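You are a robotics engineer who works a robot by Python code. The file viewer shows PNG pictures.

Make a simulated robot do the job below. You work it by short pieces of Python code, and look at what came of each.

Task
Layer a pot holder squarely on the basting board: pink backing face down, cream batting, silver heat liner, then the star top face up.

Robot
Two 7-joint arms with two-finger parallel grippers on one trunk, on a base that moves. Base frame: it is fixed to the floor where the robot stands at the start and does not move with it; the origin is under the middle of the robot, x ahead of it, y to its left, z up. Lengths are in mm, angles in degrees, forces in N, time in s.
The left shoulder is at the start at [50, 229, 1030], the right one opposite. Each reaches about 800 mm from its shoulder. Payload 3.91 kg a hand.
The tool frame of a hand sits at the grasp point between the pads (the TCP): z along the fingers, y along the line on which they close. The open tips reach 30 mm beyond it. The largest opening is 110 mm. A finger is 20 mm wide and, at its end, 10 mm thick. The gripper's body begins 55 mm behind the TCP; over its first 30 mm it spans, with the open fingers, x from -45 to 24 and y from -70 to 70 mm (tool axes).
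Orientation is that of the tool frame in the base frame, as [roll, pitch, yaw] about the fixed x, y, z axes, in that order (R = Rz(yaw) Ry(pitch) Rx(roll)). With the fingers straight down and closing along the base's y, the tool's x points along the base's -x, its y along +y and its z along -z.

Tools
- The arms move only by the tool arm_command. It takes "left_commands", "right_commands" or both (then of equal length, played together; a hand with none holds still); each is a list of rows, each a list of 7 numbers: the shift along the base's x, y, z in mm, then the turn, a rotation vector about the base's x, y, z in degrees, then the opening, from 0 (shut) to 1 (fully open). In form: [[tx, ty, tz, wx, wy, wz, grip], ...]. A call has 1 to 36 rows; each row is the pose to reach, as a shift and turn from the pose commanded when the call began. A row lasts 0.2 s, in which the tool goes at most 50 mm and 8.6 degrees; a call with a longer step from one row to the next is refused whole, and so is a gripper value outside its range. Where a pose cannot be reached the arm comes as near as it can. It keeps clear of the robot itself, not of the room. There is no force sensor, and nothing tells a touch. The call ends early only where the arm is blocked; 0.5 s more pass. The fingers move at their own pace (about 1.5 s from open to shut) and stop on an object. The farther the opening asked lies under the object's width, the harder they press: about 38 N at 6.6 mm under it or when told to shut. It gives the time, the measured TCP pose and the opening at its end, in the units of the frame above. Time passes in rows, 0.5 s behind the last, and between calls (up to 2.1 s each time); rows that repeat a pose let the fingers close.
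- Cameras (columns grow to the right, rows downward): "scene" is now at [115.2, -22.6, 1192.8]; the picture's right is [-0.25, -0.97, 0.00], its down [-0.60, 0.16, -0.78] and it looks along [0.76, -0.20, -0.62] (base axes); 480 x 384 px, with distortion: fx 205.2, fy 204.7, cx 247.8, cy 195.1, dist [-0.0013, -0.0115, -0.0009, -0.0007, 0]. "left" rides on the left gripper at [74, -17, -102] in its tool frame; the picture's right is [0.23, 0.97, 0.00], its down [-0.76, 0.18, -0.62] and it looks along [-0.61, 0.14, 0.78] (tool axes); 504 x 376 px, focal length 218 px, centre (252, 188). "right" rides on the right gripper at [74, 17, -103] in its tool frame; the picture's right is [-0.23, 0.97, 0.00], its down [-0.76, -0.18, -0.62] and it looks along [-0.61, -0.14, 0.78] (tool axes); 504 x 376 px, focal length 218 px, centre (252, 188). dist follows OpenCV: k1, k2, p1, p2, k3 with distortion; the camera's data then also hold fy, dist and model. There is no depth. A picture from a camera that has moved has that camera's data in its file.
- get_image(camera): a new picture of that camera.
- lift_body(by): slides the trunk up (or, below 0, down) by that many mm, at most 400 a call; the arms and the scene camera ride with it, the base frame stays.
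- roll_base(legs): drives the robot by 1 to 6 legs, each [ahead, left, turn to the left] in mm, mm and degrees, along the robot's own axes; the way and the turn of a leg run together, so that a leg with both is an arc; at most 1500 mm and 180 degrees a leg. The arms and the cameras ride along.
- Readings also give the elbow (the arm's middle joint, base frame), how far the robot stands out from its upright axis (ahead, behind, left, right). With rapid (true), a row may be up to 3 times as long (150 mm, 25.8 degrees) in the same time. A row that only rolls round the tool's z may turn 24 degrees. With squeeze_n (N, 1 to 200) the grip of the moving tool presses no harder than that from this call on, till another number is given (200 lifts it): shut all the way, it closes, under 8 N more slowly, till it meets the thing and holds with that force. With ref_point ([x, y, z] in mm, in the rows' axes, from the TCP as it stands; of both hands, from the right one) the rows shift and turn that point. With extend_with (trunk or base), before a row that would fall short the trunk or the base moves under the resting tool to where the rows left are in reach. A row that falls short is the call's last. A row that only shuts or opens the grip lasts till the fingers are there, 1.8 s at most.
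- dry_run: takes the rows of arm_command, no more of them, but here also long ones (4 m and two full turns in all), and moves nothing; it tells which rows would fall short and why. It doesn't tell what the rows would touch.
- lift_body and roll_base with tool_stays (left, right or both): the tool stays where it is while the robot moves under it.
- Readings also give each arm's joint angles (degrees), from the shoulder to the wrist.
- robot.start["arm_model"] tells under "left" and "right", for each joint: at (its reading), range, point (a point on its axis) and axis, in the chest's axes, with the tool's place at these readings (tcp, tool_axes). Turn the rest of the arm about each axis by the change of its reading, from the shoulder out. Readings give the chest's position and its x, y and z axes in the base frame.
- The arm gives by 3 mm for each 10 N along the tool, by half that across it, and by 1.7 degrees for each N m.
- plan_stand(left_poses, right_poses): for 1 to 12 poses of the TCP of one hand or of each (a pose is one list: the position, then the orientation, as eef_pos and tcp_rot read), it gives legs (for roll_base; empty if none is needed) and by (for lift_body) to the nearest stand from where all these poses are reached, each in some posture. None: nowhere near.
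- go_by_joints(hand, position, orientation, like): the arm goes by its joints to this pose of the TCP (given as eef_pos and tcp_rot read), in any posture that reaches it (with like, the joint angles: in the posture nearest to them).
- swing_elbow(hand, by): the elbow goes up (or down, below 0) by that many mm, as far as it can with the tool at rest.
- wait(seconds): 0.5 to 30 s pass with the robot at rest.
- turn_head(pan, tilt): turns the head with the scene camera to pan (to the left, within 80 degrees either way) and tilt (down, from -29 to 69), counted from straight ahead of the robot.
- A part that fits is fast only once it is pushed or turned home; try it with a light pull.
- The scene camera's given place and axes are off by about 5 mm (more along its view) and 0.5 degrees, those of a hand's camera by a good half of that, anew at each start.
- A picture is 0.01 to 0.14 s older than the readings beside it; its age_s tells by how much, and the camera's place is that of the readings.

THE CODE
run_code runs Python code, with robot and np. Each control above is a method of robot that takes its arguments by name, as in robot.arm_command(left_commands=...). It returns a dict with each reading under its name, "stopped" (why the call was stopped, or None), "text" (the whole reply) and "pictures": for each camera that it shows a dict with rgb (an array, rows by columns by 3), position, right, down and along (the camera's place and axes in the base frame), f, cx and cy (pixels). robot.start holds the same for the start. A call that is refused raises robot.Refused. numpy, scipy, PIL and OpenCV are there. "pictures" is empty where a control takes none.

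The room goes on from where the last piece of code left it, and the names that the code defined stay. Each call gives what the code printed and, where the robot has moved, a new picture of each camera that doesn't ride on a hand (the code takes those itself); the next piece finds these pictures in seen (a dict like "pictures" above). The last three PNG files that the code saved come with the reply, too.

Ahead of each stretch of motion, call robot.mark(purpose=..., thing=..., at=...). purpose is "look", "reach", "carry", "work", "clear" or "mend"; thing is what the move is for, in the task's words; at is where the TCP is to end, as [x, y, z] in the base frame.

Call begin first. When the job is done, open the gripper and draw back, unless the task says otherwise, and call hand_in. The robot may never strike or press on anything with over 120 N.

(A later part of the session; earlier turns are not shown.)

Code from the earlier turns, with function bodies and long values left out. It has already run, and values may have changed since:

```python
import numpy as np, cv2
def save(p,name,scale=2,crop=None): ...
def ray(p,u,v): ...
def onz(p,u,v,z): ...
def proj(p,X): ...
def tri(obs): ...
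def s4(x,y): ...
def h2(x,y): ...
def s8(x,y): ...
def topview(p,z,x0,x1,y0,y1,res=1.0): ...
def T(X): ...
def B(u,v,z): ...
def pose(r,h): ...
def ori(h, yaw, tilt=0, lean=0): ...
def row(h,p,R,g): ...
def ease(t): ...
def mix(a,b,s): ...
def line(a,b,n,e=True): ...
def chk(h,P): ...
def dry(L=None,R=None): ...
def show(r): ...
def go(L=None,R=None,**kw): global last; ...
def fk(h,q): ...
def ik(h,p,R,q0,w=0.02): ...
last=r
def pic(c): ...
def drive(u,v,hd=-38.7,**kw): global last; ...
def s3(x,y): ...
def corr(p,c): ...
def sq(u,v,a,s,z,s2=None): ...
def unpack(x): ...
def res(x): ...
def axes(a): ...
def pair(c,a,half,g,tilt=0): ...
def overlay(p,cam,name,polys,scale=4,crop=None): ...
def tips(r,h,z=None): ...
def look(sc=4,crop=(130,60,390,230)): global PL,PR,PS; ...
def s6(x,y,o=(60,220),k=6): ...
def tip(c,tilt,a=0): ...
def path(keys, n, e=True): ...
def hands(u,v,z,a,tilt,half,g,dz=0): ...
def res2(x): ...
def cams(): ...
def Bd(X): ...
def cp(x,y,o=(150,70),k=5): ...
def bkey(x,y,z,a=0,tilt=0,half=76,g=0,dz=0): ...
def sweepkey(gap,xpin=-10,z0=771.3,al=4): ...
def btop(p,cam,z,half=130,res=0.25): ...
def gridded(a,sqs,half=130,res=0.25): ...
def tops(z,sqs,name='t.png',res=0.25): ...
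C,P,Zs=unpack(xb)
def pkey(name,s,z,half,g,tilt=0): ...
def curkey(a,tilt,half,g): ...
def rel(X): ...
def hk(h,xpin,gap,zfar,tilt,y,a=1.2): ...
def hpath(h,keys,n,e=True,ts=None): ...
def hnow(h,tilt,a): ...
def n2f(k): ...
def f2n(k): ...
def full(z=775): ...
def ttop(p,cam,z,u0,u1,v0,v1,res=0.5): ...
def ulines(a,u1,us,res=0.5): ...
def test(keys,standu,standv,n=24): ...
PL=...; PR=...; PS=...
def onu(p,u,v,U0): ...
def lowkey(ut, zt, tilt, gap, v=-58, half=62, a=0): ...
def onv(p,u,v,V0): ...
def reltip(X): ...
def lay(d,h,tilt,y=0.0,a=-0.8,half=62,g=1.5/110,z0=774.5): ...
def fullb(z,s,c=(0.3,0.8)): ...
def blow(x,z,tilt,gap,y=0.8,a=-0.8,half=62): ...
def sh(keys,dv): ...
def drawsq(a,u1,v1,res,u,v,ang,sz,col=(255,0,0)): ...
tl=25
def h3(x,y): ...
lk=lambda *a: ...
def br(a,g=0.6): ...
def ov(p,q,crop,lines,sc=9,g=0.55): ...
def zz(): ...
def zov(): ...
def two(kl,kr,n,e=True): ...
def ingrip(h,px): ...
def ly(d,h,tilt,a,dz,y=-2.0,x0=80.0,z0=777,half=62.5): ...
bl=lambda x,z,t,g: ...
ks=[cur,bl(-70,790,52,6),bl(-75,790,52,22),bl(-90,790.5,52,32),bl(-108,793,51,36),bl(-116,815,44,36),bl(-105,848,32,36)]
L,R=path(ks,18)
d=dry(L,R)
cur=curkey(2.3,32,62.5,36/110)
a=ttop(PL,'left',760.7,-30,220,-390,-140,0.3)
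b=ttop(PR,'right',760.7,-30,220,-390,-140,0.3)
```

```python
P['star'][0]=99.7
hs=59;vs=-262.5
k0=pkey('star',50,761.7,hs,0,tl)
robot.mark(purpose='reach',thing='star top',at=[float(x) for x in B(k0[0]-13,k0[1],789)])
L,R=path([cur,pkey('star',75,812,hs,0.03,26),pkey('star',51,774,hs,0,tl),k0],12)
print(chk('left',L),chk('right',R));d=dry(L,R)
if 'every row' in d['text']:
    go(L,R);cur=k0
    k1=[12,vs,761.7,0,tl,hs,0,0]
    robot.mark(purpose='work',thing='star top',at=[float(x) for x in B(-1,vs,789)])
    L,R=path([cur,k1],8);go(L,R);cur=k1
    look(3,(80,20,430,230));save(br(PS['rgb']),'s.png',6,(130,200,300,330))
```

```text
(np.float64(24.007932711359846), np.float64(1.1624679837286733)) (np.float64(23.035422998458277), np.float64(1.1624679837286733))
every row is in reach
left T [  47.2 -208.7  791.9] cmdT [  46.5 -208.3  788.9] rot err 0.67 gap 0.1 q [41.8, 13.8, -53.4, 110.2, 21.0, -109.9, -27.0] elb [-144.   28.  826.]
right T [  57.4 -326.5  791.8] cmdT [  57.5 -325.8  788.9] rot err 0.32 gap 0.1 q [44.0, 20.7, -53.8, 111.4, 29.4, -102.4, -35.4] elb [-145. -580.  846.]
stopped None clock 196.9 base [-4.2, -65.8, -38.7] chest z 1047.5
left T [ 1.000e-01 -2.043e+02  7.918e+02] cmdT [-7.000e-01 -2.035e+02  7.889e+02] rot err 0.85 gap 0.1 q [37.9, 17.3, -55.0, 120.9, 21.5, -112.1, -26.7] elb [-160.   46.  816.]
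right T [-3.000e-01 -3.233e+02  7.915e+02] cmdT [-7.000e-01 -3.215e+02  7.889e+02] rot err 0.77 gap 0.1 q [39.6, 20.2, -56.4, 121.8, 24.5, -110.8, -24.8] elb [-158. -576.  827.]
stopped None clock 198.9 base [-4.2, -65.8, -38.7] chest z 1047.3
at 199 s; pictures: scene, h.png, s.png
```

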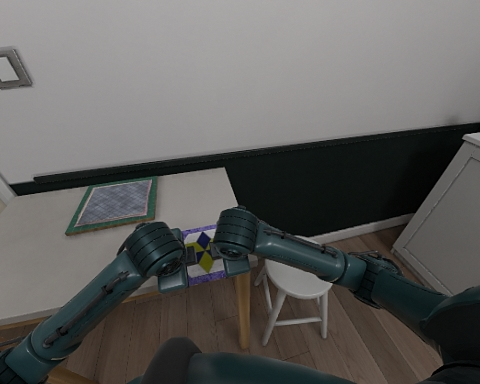

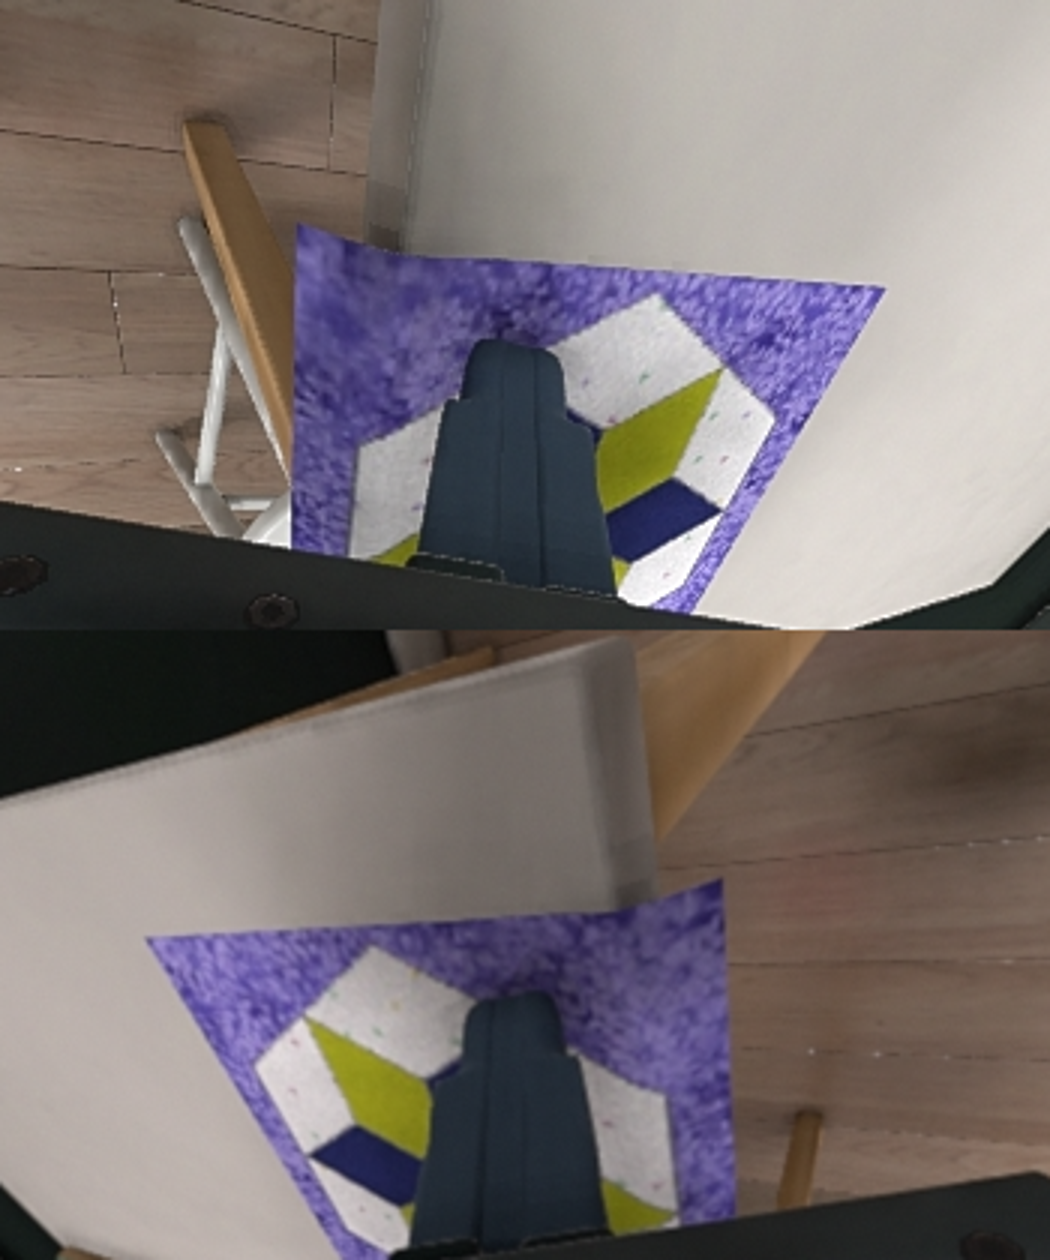

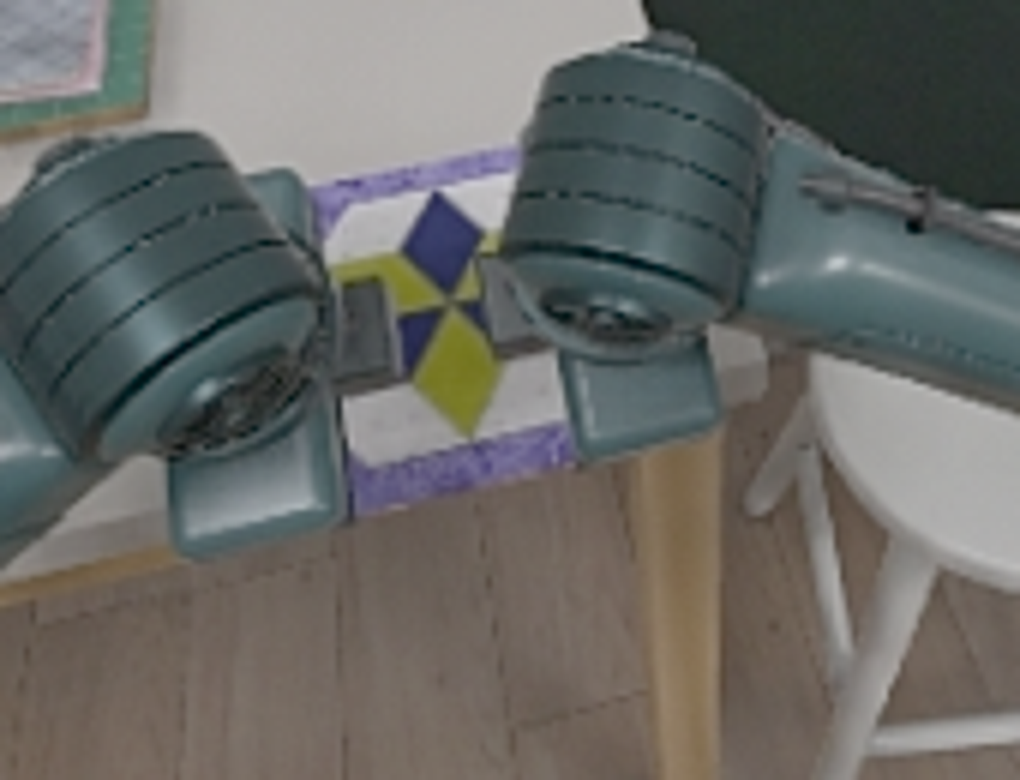

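```python
cs,cl,cr=cams()
fl=T(onz(cl,*h3(885,288),760.7));fr=T(onz(cr,*h3(146,938),760.7));ml=T(onz(cl,*h3(440,256),760.7));mr=T(onz(cr,*h3(580,913),760.7))
print(fl,fr,ml,mr)
for x,y in[(299,223),(340,239),(370,248),(400,254)]:print(onv(cl,*h3(x,y),ml[1]).round(1))
for x,y in[(723,878),(680,893),(640,906),(610,911)]:print(onv(cr,*h3(x,y),mr[1]).round(1))
print('table bottom edge',[T(onz(cl,*h3(x,y),735)).round(1) for x,y in[(364,230),(378,20)]],[T(onz(cr,*h3(x,y),735)).round(1) for x,y in[(658,880),(640,690)]])
print('table top edge',[T(onz(cl,*h3(x,y),759.7)).round(1) for x,y in[(400,240),(428,20)]],[T(onz(cr,*h3(x,y),759.7)).round(1) for x,y in[(614,890),(585,690)]])
print([T(onz(cs,*cp(x,y,(130,200),6),750)).round(1) for x,y in[(360,514),(570,466)]])
```

```text
[ 133.73161317 -177.86258852  760.7       ] [ 135.96152028 -346.4246738   760.7       ] [  -7.92598114 -178.12653752  760.7       ] [  -5.49330849 -346.87616207  760.7       ]
[ -32.  -178.1  749.3]
[ -26.  -178.1  755.9]
[ -21.3 -178.1  759.3]
[ -16.2 -178.1  761.2]
[ -30.5 -346.9  747.8]
[ -23.7 -346.9  753.8]
[ -17.3 -346.9  758.9]
[ -11.8 -346.9  760.5]
table bottom edge [array([ -15.2, -183.2,  735. ]), array([ -16. , -145.5,  735. ])] [array([ -13.5, -342.7,  735. ]), array([ -13.7, -378.6,  735. ])]
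table top edge [array([ -15.9, -176.1,  759.7]), array([ -15.8, -142.1,  759.7])] [array([ -12.8, -350.6,  759.7]), array([ -12.8, -383.2,  759.7])]
[array([ -31.7, -217.3,  750. ]), array([ -33.3, -298.8,  750. ])]
at 199 s; pictures: none, as the robot has not moved
```

```python
vs=-262.3
lk=lambda *a:lowkey(*a,v=vs,half=hs)
ks=[cur,lk(8,779,30,8),lk(-26,785,44,36),lk(-46,766,56,50),lk(-45,743,64,50),lk(-31,735,72,50),lk(-19.5,738,77,50),lk(-18,744.5,77,50),lk(-20.3,749,77,50),lk(-21.8,753,77,50)]
L,R=path(ks,24)
print(chk('left',L),chk('right',R),[round(x[2]*110) for x in L]);d=dry(L,R)
if 'every row' in d['text']:
    robot.mark(purpose='reach',thing='star top',at=[float(x) for x in B(-45,vs,784)])
    go(L,R);cur=ks[-1]
    zz();save(br(PS['rgb']),'s.png',7,(150,215,280,320))
```

```text
(np.float64(10.948053537405547), np.float64(4.0859089777010045)) (np.float64(10.948053537405547), np.float64(4.085908977701005)) [0, 1, 2, 4, 7, 11, 16, 23, 30, 37, 43, 48, 50, 50, 50, 50, 50, 50, 50, 50, 50, 50, 50, 50]
every row is in reach
left T [ -44.5 -202.7  784.3] cmdT [ -45.4 -203.3  784.1] rot err 0.14 gap 50.2 q [32.8, 27.5, -92.8, 127.0, -45.9, -98.6, -5.0] elb [-202.   97.  812.]
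right T [ -45.7 -323.5  784.8] cmdT [ -45.4 -321.3  784.1] rot err 0.14 gap 49.6 q [34.2, 29.3, -94.3, 128.0, -45.5, -98.5, -3.5] elb [-202. -626.  818.]
stopped None clock 203.9 base [-4.2, -65.8, -38.7] chest z 1048.6
at 204 s; pictures: scene, h.png, z.png, s.png
```

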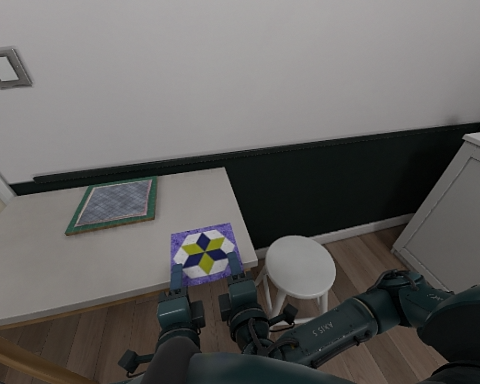

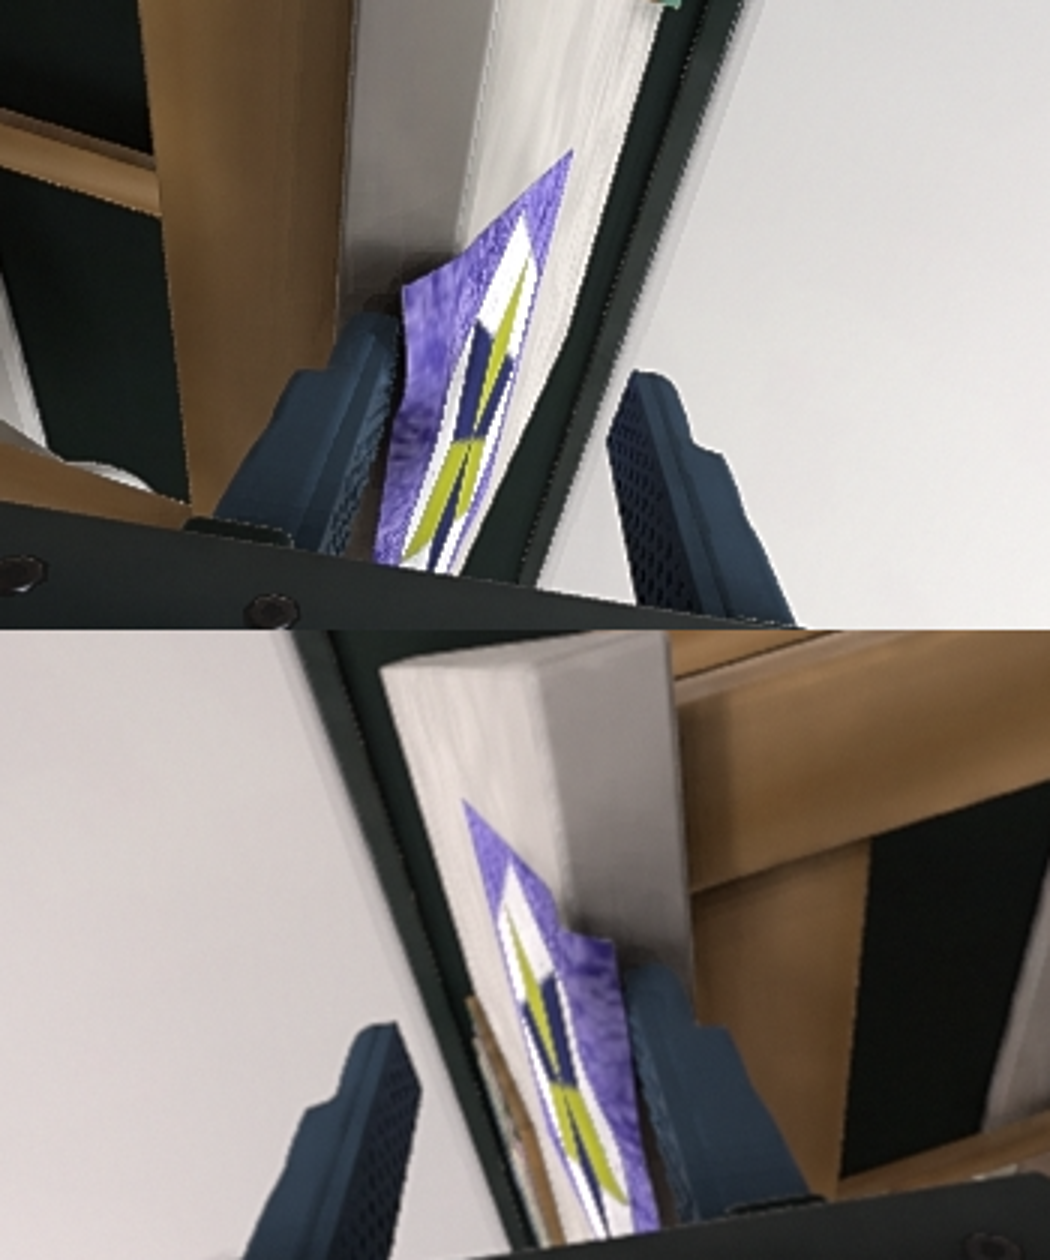

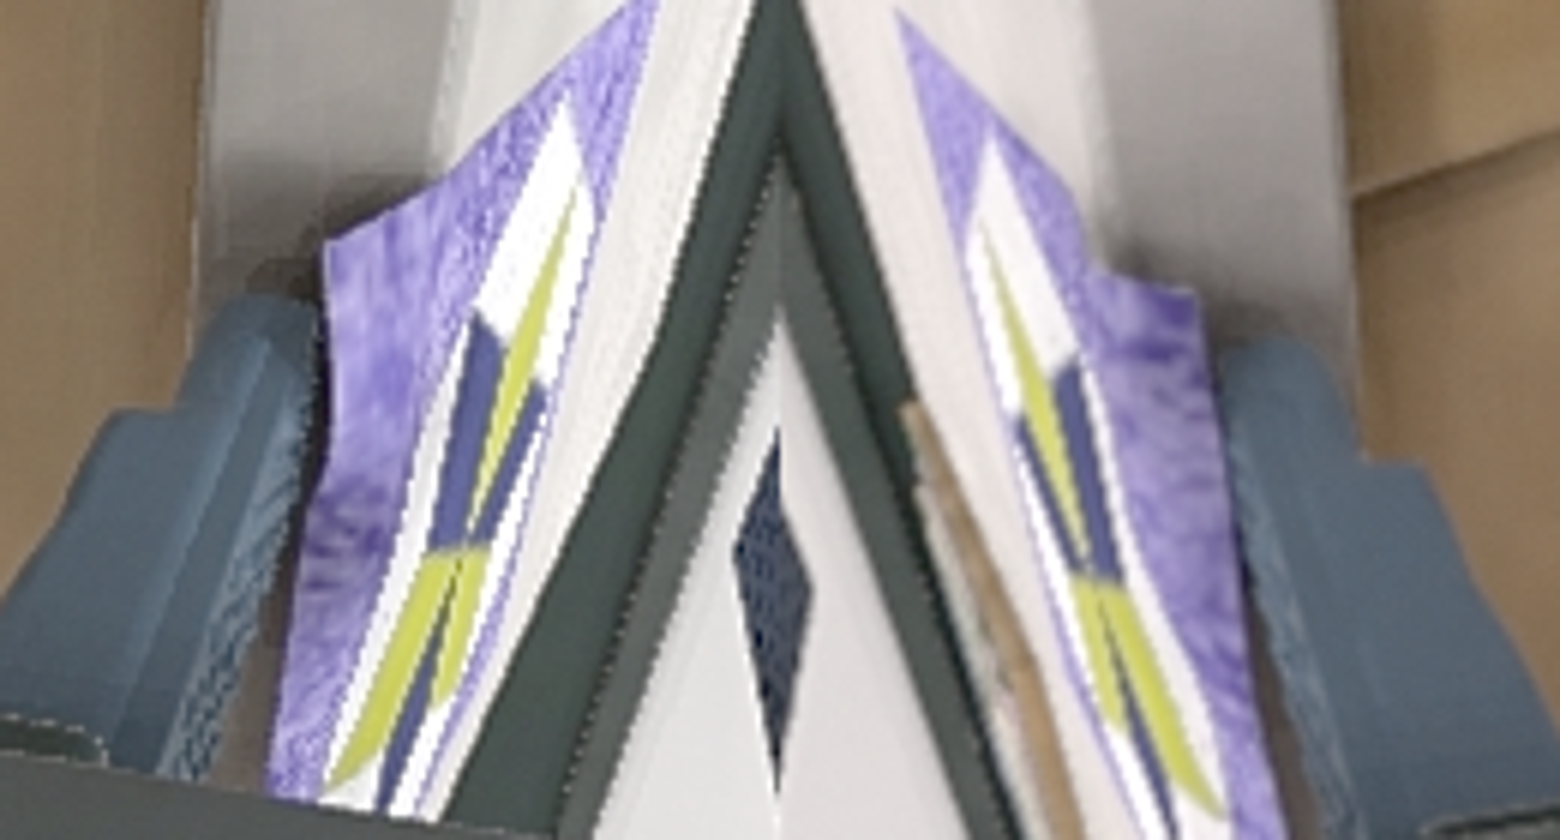

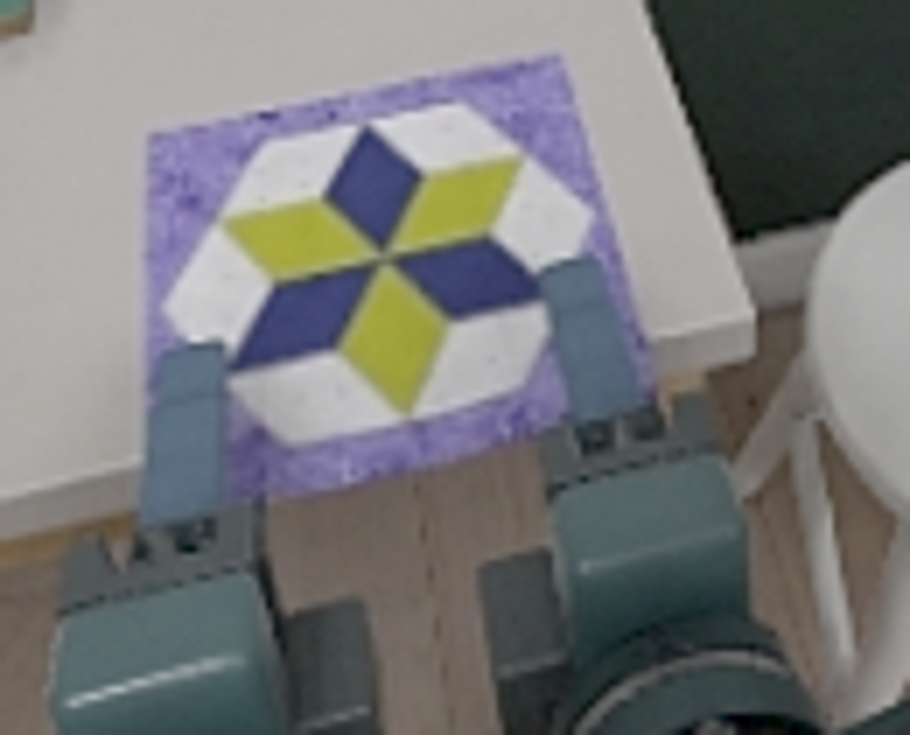

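```python
ks=[cur,lk(-21.3,754.5,77,0)]
L,R=path(ks,8);L.append(L[-1]);R.append(R[-1])
d=dry(L,R)
if 'every row' in d['text']:
    robot.mark(purpose='reach',thing='star top',at=[float(x) for x in B(-50.5,vs,761)])
    go(L,R);cur=ks[-1]
    zz();save(br(PS['rgb']),'s.png',7,(150,215,280,320))
```

```text
every row is in reach
left T [ -51.1 -204.2  761.7] cmdT [ -50.5 -203.3  761.2] rot err 0.2 gap 1.6 q [31.8, 27.4, -95.1, 123.7, -47.9, -97.8, -1.5] elb [-208.   97.  804.]
right T [ -50.1 -323.4  760.4] cmdT [ -50.5 -321.3  761.2] rot err 0.22 gap 1.6 q [32.9, 29.5, -96.5, 124.8, -47.7, -97.5, 0.0] elb [-207. -625.  810.]
stopped None clock 205.8 base [-4.2, -65.8, -38.7] chest z 1048.8
at 206 s; pictures: scene, h.png, z.png, s.png
```

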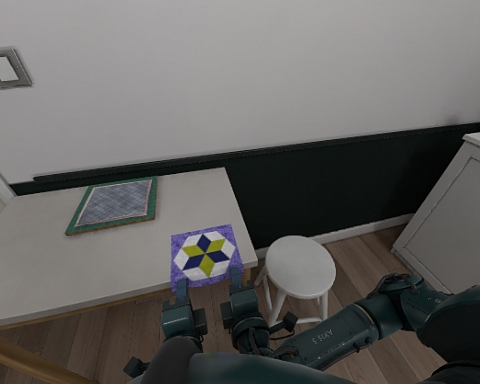

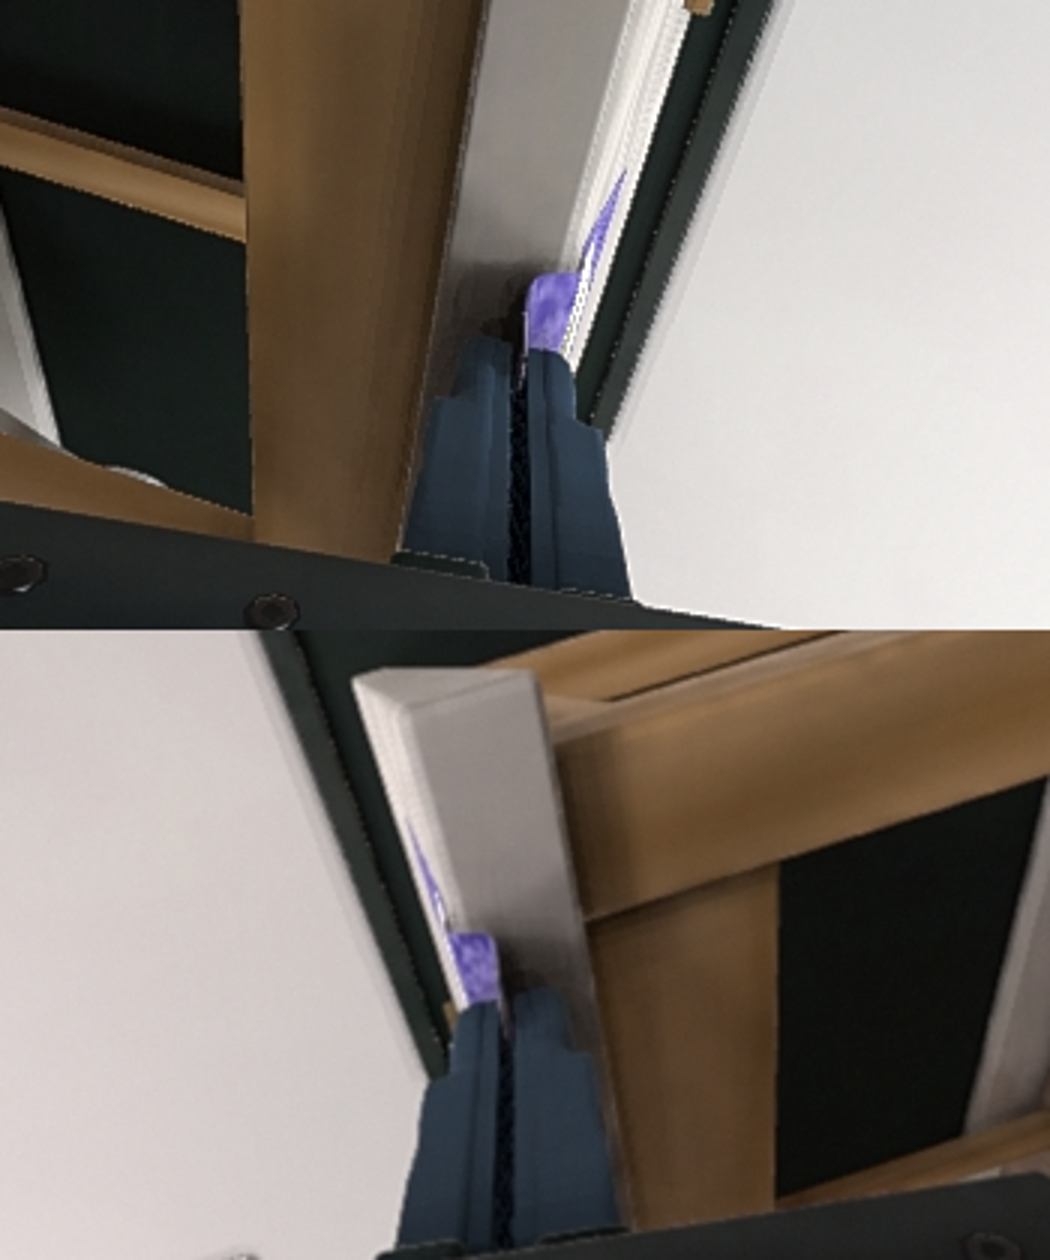

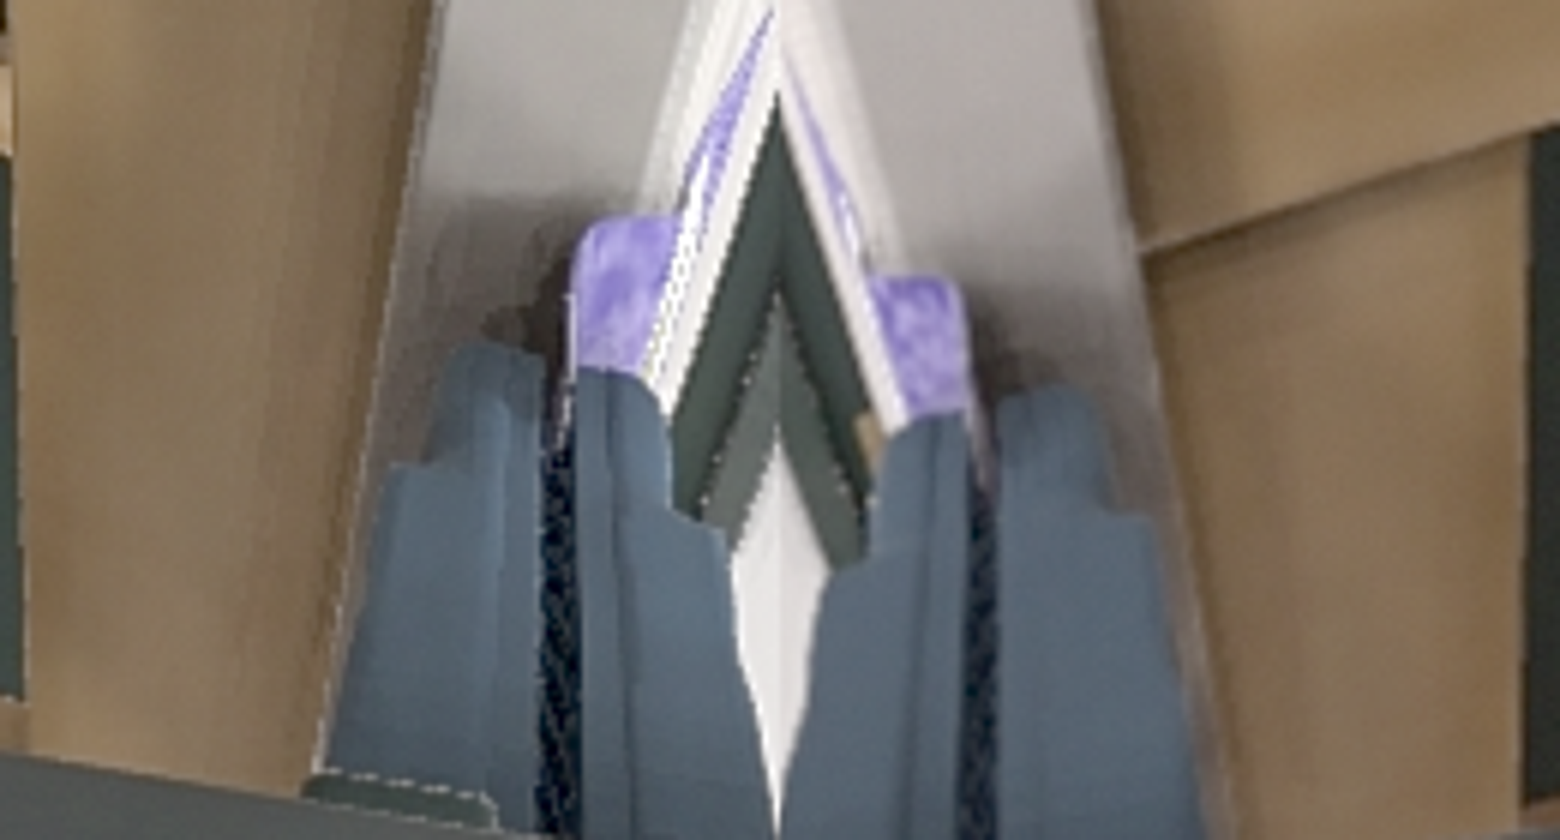

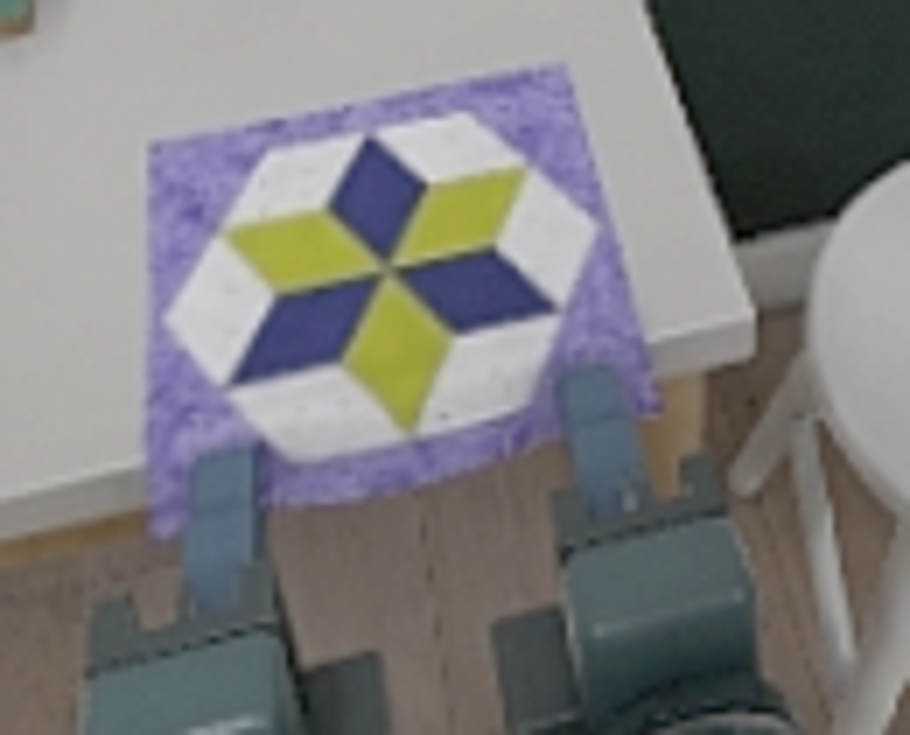

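```python
cs,cl,cr=cams()
for h,pts in(('left',[(152,540),(185,532),(266,512)]),('right',[(664,412),(635,425),(566,438)])):
    print(h,[ingrip(h,cp(x,y,(150,215),7)) for x,y in pts])
hf=59.6
ks=[cur,[-22,vs,785,0,76,hf,0,0],[-8,vs,828,0,72,hf,0,0],[38,vs,892,0,66,hf,0,0],[118,vs,950,0,62,hf,0,0]]
L,R=path(ks,18)
print(chk('left',L),chk('right',R));d=dry(L,R)
if 'every row' in d['text']:
    robot.mark(purpose='carry',thing='star top',at=[float(x) for x in B(92,vs,964)])
    go(L,R);cur=ks[-1]
    look(2,(0,0,504,376));save(br(PS['rgb']),'s.png',5,(110,130,330,320))
```

```text
left [array([25.3,  0. ,  9.9]), array([15.2, -0. ,  9.8]), array([-9.8,  0. ,  9.7])]
right [array([22.4, -0. ,  9.8]), array([11.7,  0. ,  7.4]), array([-11.6,  -0. ,   9.1])]
(np.float64(22.294811672025173), np.float64(1.784003197150054)) (np.float64(22.294811672025173), np.float64(1.7840031971500494))
every row is in reach
left T [  91.4 -202.2  963.6] cmdT [  91.5 -202.7  964.1] rot err 0.22 gap 1.6 q [55.0, 17.2, -54.6, 122.3, 4.1, -104.2, -32.8] elb [-101.   46.  883.]
right T [  91.4 -322.1  963.7] cmdT [  91.5 -321.9  964.1] rot err 0.14 gap 1.6 q [57.0, 19.9, -56.2, 123.2, 6.8, -103.7, -30.2] elb [-104. -580.  893.]
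stopped None clock 209.9 base [-4.2, -65.8, -38.7] chest z 1048.4
at 210 s; pictures: scene, h.png, s.png
```

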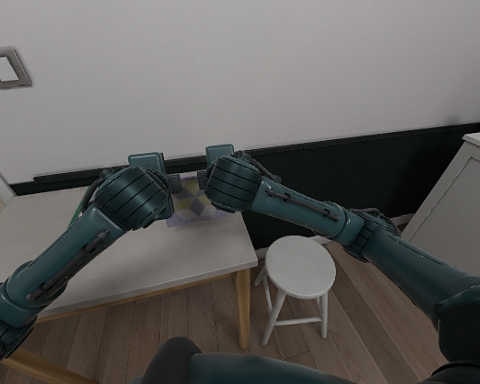

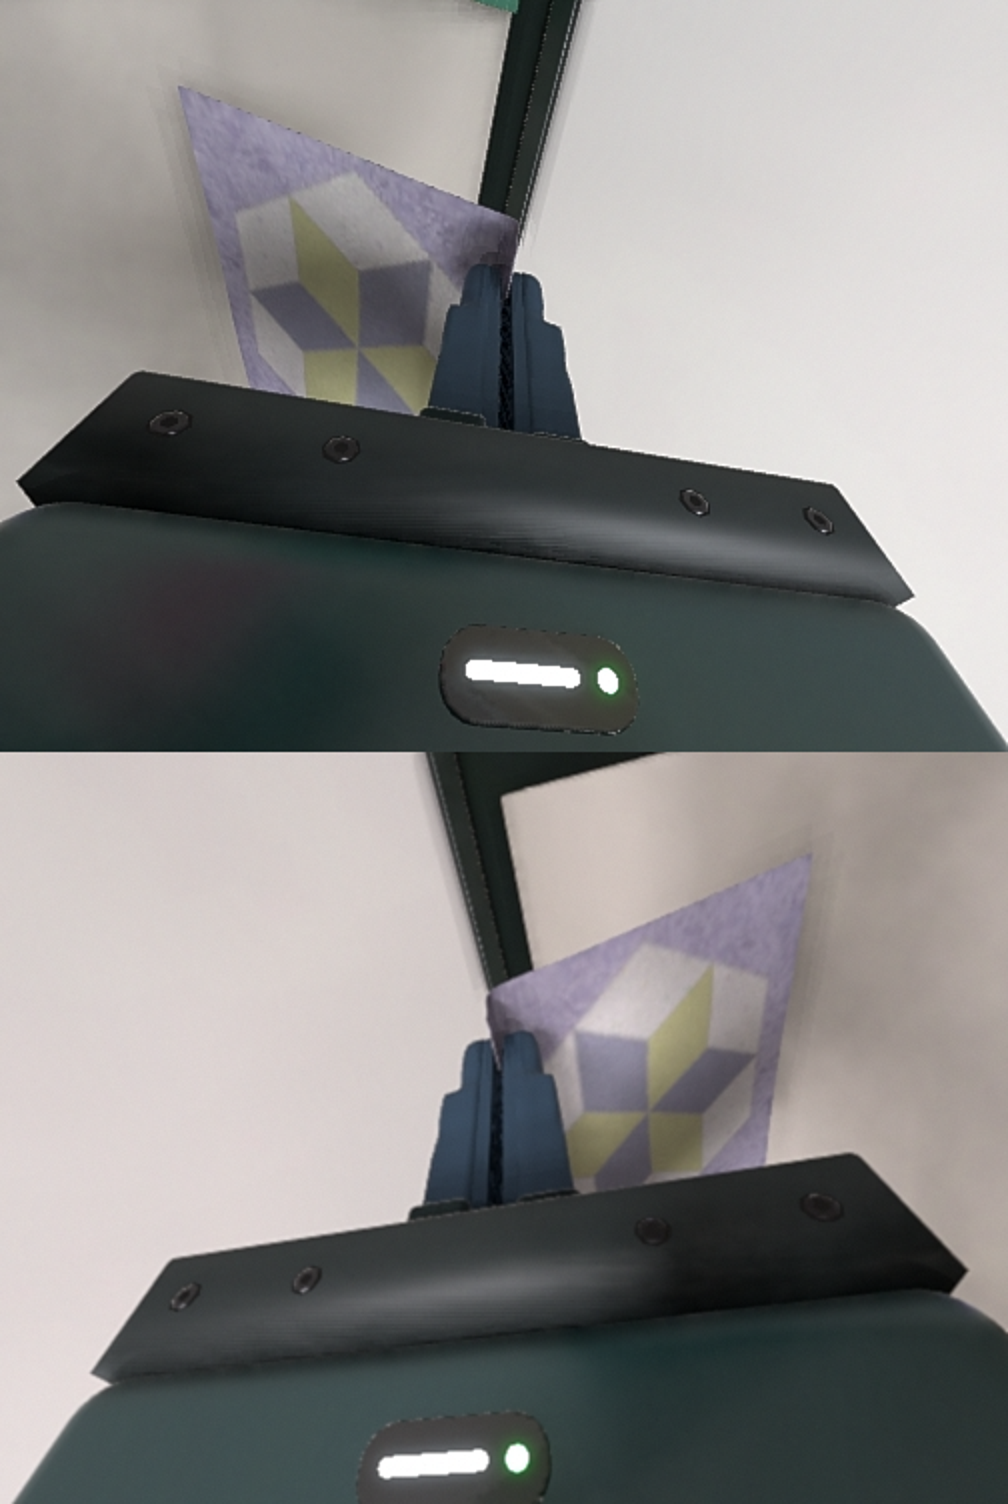

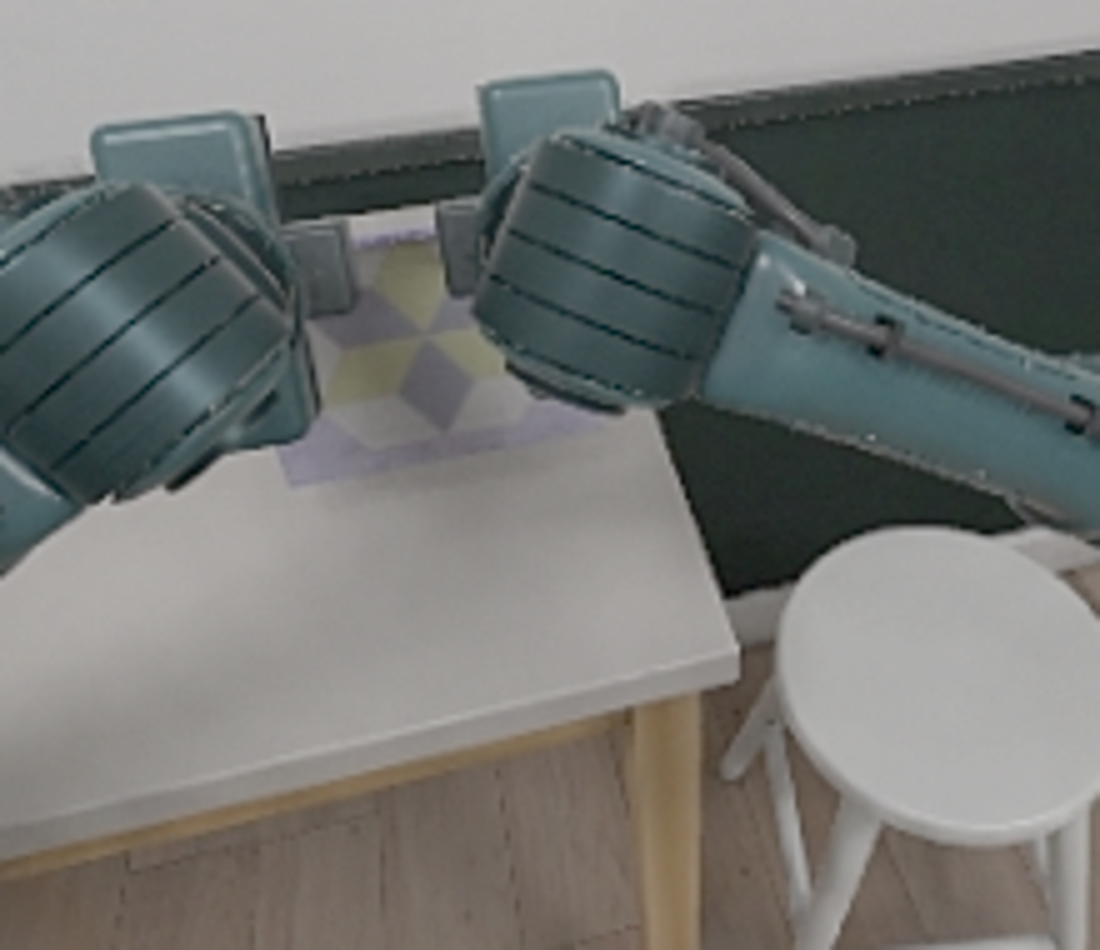

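```python
cs,cl,cr=cams()
A,e=tri([(cl,*h2(178,85)),(cs,*cp(291,488,(110,130),5))]);print(T(A).round(1),np.round(e,1),reltip(A))
A2,e=tri([(cr,*h2(812,852-752)),(cs,*cp(599,428,(110,130),5))]);print(T(A2).round(1),np.round(e,1),reltip(A2),np.linalg.norm(A-A2))
robot.mark(purpose='carry',thing='star top',at=[float(x) for x in B(92,-10,964)])
drive(-405,-2)
cur=curkey(0,62,hf,0);print(np.round(cur,1))
k1=bkey(78,0,944,0.3,68,hf,0,0)
ks=[cur,[250,-8,962,1.0,64,hf,0,0],k1]
L,R=path(ks,18)
print(chk('left',L),chk('right',R));d=dry(L,R)
if 'every row' in d['text']:
    robot.mark(purpose='carry',thing='star top',at=[float(x) for x in B(k1[0]-28,k1[1],955)])
    go(L,R);cur=k1
    look(2,(0,0,504,376));save(br(PS['rgb']),'s.png',7,(130,120,290,240))
```

```text
[ 115.3 -176.5  801.5] [1.7 1.7] [-2.6 85.6]
[ 122.  -345.   797.4] [1.2 1.2] [  4.2 -82.8] 168.65586205928847
leg [1.154354604243565, 252.660794461987, 0.0]
left T [ 92.8  49.7 963.5] cmdT [ 92.8  49.7 963.5] rot err 0.0 gap 1.6 q [55.0, 17.2, -54.6, 122.3, 4.1, -104.2, -32.8] elb [-101.  299.  886.]
right T [ 92.1 -72.2 964.8] cmdT [ 92.1 -72.2 964.8] rot err 0.0 gap 1.6 q [56.9, 20.0, -56.2, 123.3, 6.6, -103.5, -30.1] elb [-100. -323.  896.]
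stopped None clock 213.1 base [149.2, 128.9, -39.0] chest z 1048.6
base T [-408.2   -6.8    0. ] -39.0
[118.9 -11.3 950.1   0.   62.   59.6   0.    0. ]
(np.float64(22.739079244782708), np.float64(0.5748661496967828)) (np.float64(22.937015904031515), np.float64(0.5748661496967828))
every row is in reach
left T [366.6  53.4 953.4] cmdT [365.9  54.  955.2] rot err 0.29 gap 1.6 q [72.4, 1.0, -51.5, 48.5, 4.4, -51.6, -40.9] elb [-54. 212. 968.]
right T [369.2 -65.  954.6] cmdT [368.8 -65.1 955.2] rot err 0.34 gap 1.6 q [73.3, 2.1, -53.4, 48.0, 8.9, -48.4, -43.1] elb [ -56. -232.  972.]
stopped None clock 217.0 base [149.4, 129.2, -39.0] chest z 1048.6
at 217 s; pictures: scene, h.png, s.png
```

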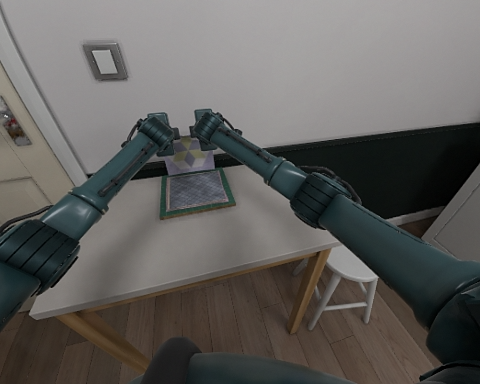

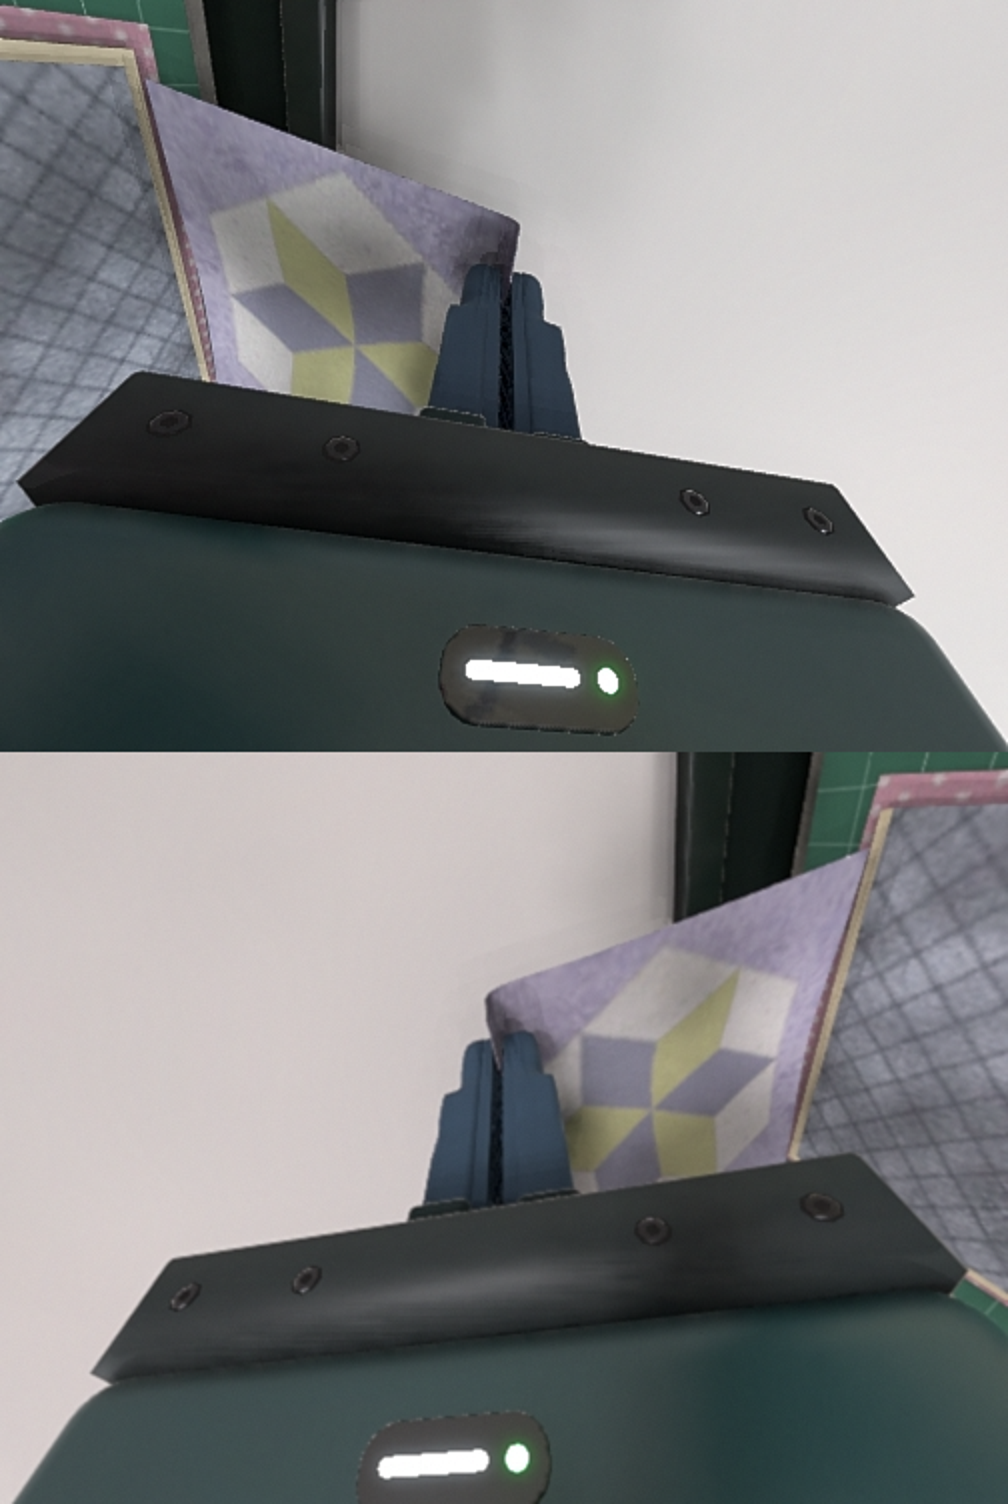

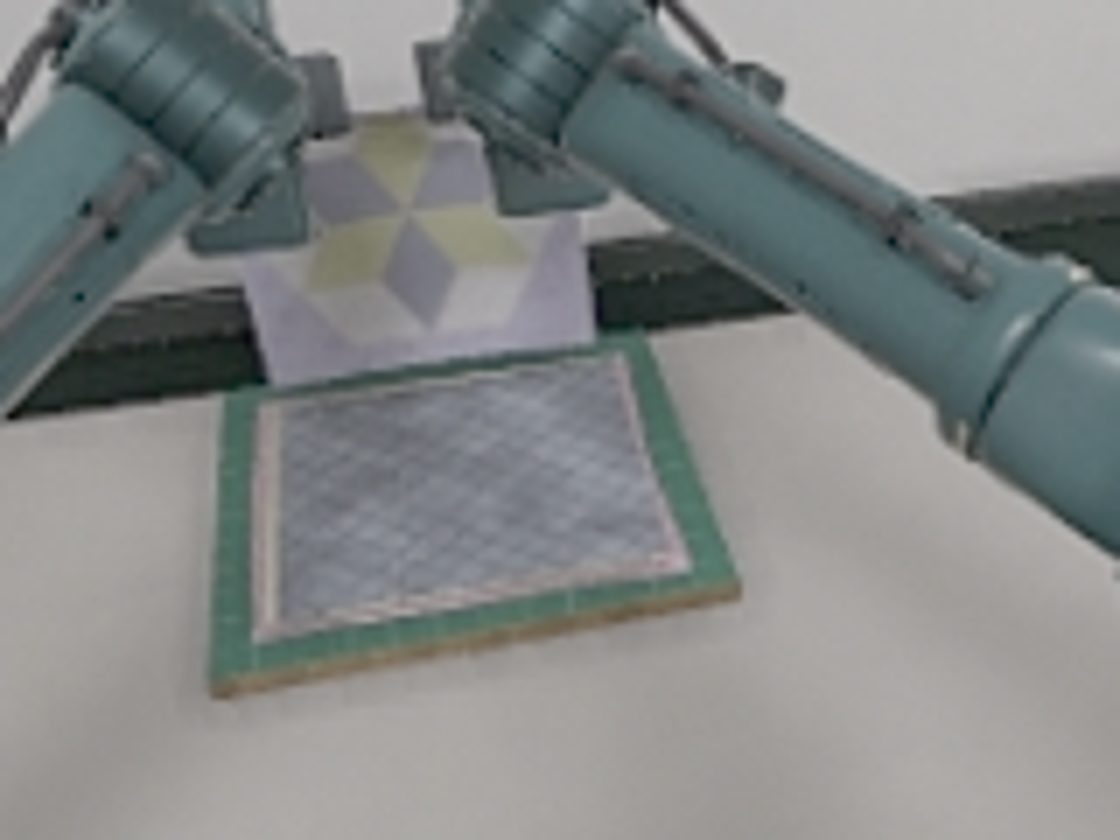

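```python
cs,cl,cr=cams()
A,e=tri([(cl,*h2(146,79)),(cs,*cp(273,387,(130,120),7))]);print(Bd(A).round(1),np.round(e,1))
A2,e=tri([(cr,*h2(869,849-752)),(cs,*cp(597,342,(130,120),7))]);print(Bd(A2).round(1),np.round(e,1),np.linalg.norm(A-A2))
for z in(790,793,796): print(z,Bd(onz(cl,*h2(146,79),z)).round(1),Bd(onz(cr,*h2(869,97),z)).round(1))
print('batting',Bd(onz(cl,*h2(132,51),776.3)).round(1),Bd(onz(cr,*h2(881,811-752),776.3)).round(1))
print('silver',Bd(onz(cl,*h2(123,66),777.5)).round(1),Bd(onz(cr,*h2(893,810-752),777.5)).round(1))
for h in('left','right'): print(Bd(np.mean(tips(last,h),(0,1))).round(1))
a=np.concatenate([br(PL['rgb'],.8)[0:60,45:115],br(PR['rgb'],.8)[5:65,400:470]],1);save(a,'z.png',11)
```

```text
[ 79.5  85.8 793.8] [0.9 0.9]
[ 74.5 -83.7 794.9] [0.4 0.4] 169.5504695291724
790 [ 82.8  84.1 790. ] [ 78. -82. 790.]
793 [ 80.7  84.8 793. ] [ 76.  -82.8 793. ]
796 [ 78.6  85.5 796. ] [ 74.  -83.7 796. ]
batting [ 89.7  89.9 776.3] [ 86.4 -90.6 776.3]
silver [ 84.1  85.2 777.5] [ 81.4 -91.  777.5]
[ 78.3  58.9 942.1]
[ 78.7 -59.3 943.4]
at 217 s; pictures: z.png
```

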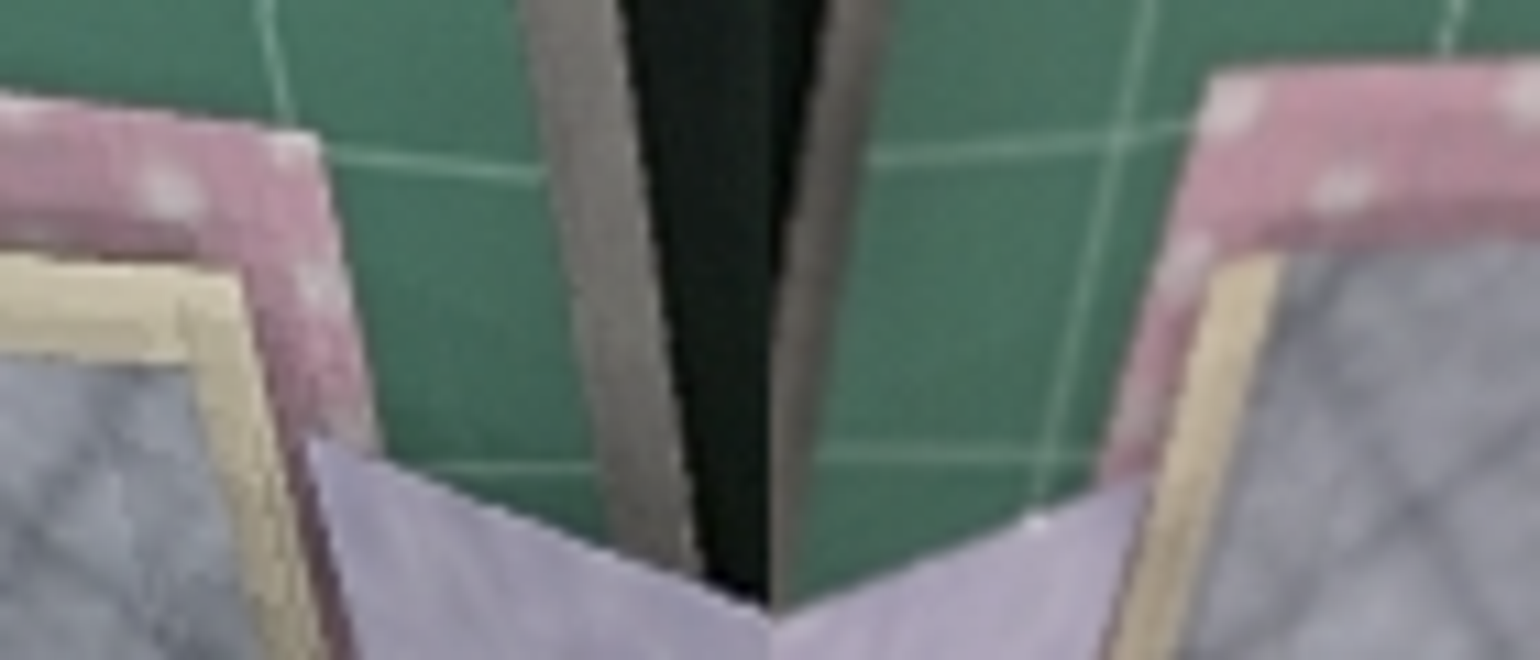

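```python
ly2=lambda d,h,t,a:ly(d,h,t,a,0,y=-1.8,x0=82,z0=778,half=hf)
ks=[cur,ly2(0,152,68,1.1),ly2(2,146.5,68,1.1),ly2(8,144,68,1.1),ly2(22,134.5,67,0.9),ly2(52,107,64,0.3),ly2(84,76,60,-0.2),ly2(110,49,56,-0.6),ly2(131,27,53,-0.9),ly2(143,13.5,52,-0.9)]
L,R=path(ks,30)
print(chk('left',L),chk('right',R));d=dry(L,R)
if 'every row' in d['text']:
    robot.mark(purpose='carry',thing='star top',at=[float(x) for x in B(ks[-1][0]-24,ks[-1][1],810)])
    go(L,R);cur=ks[-1]
    fullb(778.5,170,(-4,-1.3))
    for h in('left','right'): print(Bd(np.mean(tips(last,h),(0,1))).round(1))
    a=btop(PS,'scene',778.5);save(gridded(br(a,.7),[(0,0,235,(255,255,0)),(-4,-1.3,170,(255,0,0))]),'s.png',1)
```

```text
(np.float64(10.161640568680069), np.float64(1.1036980115218777)) (np.float64(10.34324289481774), np.float64(1.1036980115218777))
every row is in reach
left T [234.1  50.7 809.6] cmdT [232.4  50.2 810. ] rot err 0.59 gap 1.6 q [51.3, 12.6, -55.2, 82.2, 6.8, -71.3, -35.8] elb [-108.  279.  864.]
right T [234.3 -67.3 808. ] cmdT [232.8 -69.  810. ] rot err 0.19 gap 1.6 q [52.7, 14.0, -57.2, 82.2, 8.9, -70.8, -35.3] elb [-108. -294.  870.]
stopped None clock 224.3 base [149.4, 129.2, -39.0] chest z 1047.7
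[-58.3  58.  791.3]
[-60.4 -59.7 789.5]
at 224 s; pictures: scene, h.png, t.png, s.png
```

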